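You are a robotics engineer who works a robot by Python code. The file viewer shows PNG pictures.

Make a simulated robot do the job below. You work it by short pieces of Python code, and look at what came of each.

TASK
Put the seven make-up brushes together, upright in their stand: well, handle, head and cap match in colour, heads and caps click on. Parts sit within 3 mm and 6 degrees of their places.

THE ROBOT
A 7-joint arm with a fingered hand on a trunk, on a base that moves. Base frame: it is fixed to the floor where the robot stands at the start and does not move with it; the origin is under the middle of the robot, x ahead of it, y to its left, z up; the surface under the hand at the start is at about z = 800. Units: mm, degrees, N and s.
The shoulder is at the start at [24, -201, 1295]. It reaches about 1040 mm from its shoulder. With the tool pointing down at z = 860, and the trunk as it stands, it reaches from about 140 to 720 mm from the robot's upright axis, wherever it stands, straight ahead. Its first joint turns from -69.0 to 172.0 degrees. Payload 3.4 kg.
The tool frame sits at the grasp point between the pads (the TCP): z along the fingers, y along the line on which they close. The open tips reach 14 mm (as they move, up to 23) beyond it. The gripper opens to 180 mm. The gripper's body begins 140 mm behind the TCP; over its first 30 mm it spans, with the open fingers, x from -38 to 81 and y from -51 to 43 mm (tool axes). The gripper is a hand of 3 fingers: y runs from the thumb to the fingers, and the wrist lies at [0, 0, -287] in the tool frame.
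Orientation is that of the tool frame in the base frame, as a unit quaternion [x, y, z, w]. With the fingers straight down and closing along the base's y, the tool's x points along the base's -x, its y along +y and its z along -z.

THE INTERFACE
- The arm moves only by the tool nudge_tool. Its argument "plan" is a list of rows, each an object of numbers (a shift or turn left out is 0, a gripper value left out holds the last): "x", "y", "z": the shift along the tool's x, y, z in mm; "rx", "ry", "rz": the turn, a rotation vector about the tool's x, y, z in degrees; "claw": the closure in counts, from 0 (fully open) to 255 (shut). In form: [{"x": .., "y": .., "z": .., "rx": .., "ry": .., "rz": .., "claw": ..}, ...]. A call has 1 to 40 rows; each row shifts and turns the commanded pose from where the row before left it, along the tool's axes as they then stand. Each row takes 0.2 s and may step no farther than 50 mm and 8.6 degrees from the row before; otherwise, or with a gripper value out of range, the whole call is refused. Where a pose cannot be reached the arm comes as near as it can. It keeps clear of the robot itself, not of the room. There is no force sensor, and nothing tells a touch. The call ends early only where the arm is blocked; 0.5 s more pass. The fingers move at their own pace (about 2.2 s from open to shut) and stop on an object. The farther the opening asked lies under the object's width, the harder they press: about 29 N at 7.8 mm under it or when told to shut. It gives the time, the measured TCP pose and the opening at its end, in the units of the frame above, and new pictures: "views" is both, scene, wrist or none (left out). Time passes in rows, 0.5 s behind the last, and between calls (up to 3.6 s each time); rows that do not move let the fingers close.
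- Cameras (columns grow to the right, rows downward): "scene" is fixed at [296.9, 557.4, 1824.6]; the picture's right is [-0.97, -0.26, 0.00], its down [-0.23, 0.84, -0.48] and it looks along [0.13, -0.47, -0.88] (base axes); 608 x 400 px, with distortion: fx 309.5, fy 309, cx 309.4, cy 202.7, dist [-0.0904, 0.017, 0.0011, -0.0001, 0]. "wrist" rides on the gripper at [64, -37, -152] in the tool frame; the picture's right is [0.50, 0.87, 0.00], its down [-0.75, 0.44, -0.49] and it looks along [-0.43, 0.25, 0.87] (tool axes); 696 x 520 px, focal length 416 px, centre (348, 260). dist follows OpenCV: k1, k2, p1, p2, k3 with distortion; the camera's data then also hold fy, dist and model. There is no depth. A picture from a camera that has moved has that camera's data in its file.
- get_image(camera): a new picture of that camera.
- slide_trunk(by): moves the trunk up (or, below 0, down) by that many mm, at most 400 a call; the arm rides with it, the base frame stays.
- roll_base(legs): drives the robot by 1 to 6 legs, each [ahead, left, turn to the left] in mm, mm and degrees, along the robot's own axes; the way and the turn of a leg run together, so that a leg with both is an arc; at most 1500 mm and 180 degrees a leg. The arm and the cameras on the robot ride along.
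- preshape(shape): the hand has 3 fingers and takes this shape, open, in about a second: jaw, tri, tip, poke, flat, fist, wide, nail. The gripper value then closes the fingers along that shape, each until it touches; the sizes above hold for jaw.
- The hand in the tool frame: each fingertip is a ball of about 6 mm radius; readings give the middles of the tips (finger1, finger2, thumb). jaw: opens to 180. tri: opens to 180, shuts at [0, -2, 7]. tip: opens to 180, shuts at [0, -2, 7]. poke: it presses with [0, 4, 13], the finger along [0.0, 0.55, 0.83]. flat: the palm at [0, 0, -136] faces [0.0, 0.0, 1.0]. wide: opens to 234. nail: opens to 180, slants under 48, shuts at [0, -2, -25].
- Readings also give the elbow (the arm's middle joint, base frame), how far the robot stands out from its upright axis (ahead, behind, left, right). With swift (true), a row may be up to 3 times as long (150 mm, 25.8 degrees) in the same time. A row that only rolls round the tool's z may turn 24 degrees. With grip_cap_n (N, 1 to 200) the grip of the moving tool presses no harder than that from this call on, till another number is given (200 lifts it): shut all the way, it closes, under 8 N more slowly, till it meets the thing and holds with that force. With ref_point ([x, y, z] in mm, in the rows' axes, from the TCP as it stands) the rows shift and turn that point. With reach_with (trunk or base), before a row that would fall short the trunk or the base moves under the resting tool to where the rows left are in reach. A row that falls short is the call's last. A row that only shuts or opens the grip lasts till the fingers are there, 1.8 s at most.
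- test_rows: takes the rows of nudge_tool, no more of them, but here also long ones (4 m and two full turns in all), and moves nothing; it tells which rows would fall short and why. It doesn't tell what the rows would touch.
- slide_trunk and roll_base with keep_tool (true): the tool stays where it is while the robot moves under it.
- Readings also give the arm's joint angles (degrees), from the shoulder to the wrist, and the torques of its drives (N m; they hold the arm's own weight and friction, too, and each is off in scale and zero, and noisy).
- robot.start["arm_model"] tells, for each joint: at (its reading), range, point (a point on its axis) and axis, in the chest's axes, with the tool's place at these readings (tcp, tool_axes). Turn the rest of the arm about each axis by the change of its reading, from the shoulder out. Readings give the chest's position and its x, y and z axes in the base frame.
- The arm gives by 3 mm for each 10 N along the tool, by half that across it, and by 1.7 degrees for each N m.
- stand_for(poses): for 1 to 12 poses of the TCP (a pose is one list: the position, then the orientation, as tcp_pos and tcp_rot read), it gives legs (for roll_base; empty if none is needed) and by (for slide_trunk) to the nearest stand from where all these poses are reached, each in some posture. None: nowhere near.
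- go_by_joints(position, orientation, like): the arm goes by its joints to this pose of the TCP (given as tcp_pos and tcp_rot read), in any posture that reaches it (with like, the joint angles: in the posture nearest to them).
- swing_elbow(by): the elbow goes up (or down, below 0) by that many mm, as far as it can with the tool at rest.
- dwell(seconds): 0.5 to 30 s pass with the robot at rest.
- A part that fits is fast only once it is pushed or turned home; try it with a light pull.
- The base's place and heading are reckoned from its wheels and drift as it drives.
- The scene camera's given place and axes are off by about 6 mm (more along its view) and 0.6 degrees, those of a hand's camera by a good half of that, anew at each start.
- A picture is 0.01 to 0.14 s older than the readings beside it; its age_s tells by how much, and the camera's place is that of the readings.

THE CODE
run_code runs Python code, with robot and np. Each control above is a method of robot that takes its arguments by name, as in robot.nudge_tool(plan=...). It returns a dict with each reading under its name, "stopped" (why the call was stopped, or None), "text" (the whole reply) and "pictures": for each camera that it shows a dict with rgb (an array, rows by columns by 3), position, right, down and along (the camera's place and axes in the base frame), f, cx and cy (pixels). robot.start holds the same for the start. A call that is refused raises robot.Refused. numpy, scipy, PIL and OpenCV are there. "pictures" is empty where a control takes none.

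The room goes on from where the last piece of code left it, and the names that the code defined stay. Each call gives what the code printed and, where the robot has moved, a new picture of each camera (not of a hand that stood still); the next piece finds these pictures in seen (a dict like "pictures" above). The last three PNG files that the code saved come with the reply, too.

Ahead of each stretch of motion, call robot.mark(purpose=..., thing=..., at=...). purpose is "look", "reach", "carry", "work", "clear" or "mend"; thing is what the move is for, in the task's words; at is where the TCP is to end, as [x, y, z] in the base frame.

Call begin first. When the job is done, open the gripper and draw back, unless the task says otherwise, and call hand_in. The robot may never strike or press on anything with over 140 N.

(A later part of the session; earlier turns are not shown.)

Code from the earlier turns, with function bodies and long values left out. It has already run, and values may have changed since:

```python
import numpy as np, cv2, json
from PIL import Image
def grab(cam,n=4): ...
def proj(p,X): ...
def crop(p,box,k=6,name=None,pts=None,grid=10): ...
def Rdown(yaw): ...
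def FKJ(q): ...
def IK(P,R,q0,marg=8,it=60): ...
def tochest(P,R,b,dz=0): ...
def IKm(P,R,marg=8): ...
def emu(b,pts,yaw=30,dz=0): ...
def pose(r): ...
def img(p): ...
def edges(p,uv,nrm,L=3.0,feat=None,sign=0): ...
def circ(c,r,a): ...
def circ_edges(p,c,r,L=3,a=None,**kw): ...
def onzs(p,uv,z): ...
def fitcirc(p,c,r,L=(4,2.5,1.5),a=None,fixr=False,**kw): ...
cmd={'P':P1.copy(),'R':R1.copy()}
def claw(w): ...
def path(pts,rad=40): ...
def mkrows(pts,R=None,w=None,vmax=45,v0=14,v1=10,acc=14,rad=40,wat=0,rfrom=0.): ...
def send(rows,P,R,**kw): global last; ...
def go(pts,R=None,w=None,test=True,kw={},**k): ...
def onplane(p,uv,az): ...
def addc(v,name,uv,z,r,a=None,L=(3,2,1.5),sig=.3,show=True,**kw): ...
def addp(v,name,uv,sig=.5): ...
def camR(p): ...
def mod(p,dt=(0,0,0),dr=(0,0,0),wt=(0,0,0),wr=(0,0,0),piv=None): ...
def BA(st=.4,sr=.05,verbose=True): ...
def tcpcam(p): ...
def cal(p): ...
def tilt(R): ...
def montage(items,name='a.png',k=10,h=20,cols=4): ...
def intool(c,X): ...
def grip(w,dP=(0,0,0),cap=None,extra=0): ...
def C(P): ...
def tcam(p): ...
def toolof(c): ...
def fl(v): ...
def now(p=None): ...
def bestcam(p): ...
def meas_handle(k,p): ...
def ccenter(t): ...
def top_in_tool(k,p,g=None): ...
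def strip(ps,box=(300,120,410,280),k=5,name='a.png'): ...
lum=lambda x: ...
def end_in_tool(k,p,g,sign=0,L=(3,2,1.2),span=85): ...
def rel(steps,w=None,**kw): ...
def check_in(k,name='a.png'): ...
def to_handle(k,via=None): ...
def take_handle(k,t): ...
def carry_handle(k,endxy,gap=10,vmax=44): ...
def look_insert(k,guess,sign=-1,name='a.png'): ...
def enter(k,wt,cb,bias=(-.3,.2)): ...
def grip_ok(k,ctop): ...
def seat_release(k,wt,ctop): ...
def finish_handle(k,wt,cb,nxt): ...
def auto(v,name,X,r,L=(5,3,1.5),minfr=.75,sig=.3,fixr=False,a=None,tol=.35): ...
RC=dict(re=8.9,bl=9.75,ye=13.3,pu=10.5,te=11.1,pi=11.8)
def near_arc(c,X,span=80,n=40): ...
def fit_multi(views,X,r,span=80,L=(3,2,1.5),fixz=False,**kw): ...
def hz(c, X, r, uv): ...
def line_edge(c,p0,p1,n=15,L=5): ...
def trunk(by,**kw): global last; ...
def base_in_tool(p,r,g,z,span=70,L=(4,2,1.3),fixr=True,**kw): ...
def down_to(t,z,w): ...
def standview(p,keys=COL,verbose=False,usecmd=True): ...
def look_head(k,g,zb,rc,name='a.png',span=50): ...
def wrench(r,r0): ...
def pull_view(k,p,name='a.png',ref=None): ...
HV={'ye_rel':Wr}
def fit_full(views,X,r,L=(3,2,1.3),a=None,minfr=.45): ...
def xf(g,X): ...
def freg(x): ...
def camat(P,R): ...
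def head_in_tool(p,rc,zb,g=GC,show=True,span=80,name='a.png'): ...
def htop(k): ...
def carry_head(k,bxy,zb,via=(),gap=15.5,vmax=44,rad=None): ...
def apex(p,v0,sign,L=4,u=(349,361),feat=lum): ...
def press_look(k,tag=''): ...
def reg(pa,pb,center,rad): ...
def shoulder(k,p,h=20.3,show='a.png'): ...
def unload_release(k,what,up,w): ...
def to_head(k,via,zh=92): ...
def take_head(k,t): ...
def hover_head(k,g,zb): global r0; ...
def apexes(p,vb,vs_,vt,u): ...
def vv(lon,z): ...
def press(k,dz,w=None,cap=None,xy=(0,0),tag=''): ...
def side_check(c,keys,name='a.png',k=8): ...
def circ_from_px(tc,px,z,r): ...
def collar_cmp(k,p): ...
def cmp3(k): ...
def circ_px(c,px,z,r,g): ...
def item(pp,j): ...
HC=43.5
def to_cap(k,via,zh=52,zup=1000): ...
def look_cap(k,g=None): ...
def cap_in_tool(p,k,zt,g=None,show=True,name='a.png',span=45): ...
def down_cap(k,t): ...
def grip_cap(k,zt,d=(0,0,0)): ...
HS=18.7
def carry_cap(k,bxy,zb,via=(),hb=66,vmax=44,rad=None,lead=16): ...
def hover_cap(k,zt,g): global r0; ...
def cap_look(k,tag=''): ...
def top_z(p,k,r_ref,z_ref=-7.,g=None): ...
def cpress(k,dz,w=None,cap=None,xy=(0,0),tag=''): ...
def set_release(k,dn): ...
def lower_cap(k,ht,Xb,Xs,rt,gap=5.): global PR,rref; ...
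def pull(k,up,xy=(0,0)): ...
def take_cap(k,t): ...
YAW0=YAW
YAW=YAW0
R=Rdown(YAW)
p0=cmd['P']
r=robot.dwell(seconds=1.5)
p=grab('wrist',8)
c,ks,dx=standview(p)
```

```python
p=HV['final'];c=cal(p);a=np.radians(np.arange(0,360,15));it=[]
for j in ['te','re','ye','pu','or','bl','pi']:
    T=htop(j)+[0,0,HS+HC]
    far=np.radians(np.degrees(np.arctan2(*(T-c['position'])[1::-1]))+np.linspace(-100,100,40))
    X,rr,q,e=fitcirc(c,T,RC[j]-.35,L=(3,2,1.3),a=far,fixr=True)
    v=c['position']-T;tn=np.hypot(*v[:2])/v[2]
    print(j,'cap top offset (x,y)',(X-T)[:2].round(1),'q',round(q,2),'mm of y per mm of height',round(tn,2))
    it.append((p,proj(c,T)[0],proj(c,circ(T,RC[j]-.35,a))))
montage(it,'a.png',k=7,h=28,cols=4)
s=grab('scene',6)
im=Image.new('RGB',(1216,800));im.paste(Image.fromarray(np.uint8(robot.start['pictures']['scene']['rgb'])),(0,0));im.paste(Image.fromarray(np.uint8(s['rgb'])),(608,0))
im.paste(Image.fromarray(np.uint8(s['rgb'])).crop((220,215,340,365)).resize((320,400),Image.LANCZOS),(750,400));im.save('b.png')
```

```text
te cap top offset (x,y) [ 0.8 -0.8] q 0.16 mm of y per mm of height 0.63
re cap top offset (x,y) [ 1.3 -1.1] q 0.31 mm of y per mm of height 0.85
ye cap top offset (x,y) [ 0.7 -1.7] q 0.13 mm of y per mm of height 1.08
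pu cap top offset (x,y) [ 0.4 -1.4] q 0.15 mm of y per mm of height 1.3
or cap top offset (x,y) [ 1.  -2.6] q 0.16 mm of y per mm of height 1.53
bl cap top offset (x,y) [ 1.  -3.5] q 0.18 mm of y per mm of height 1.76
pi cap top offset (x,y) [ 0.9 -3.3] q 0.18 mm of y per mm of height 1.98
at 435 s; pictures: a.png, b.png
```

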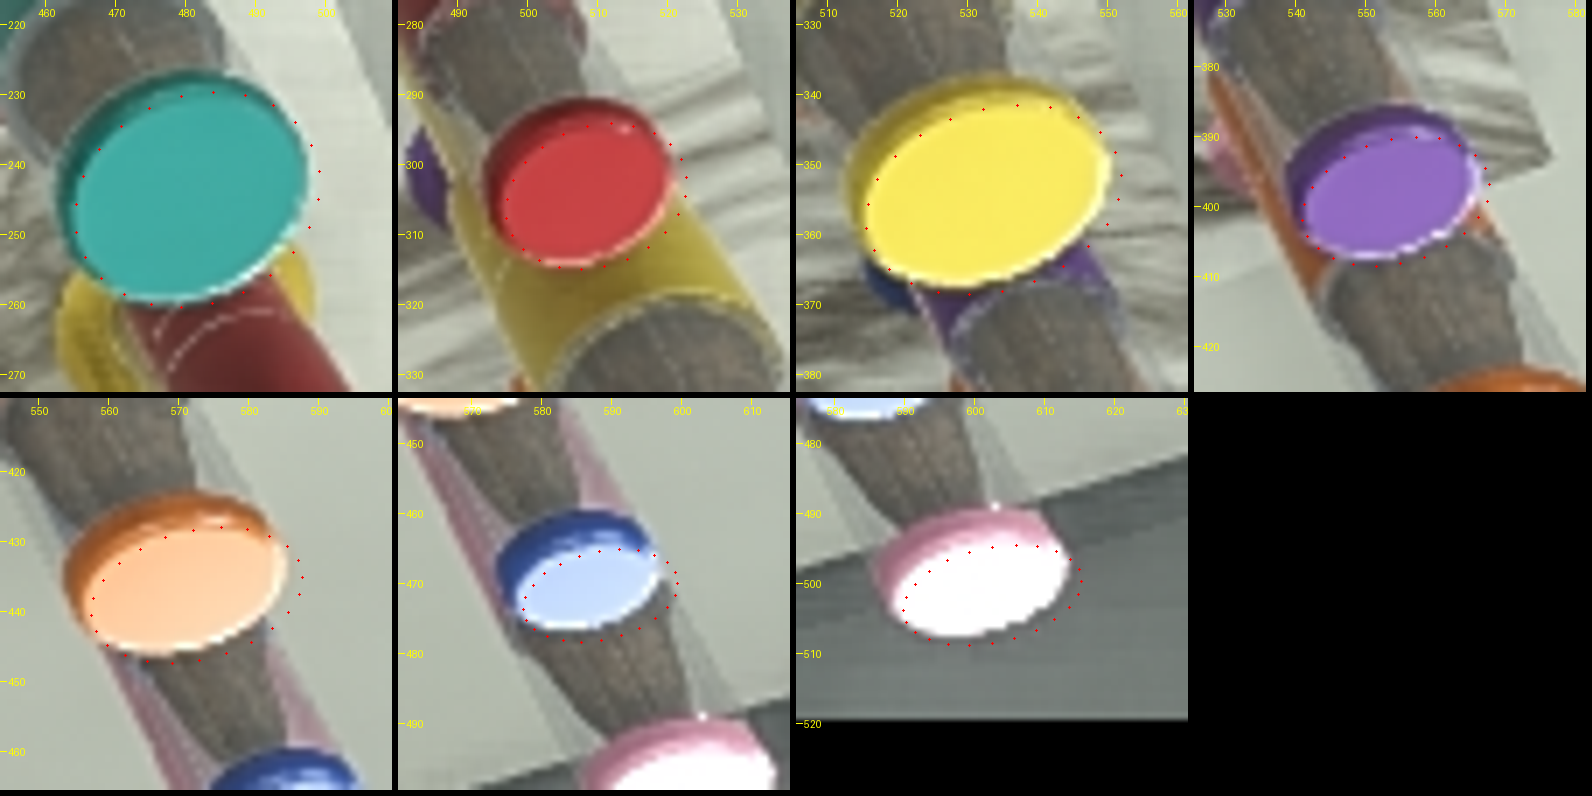

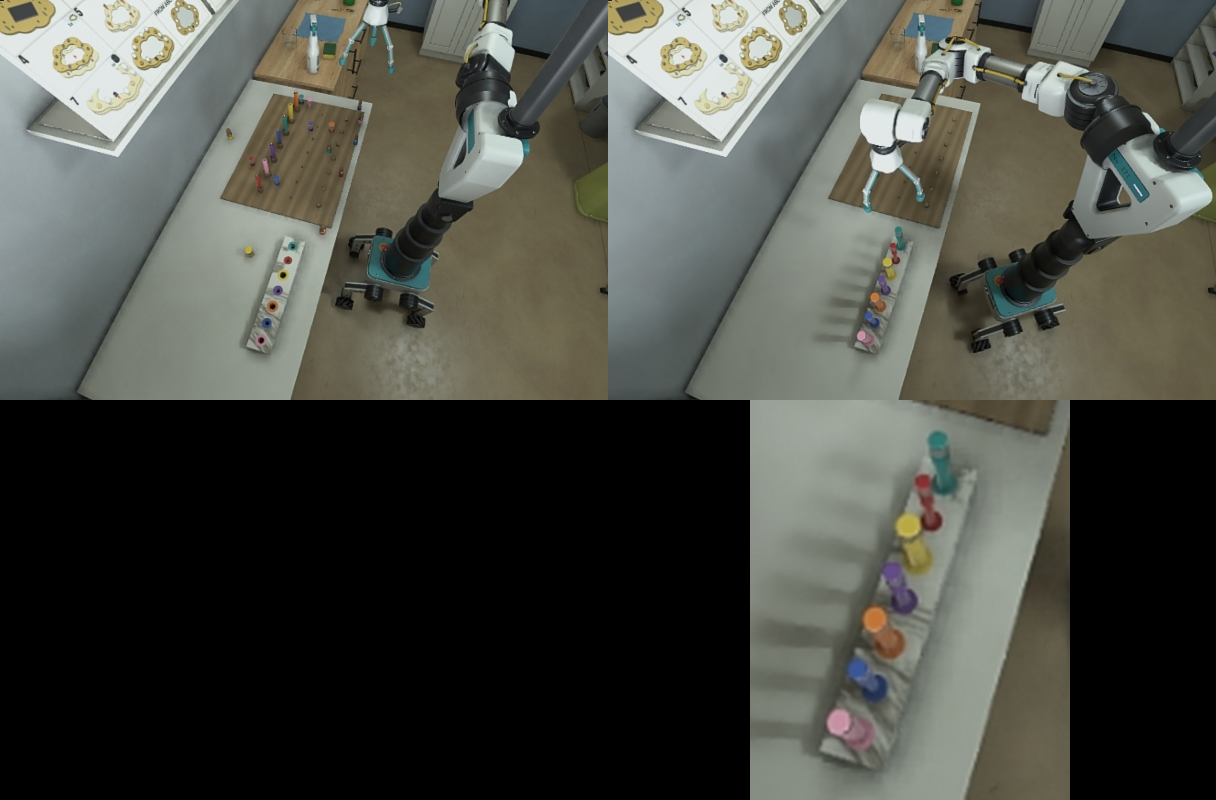

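Request:
hand_in()

```text
Handed in.
```

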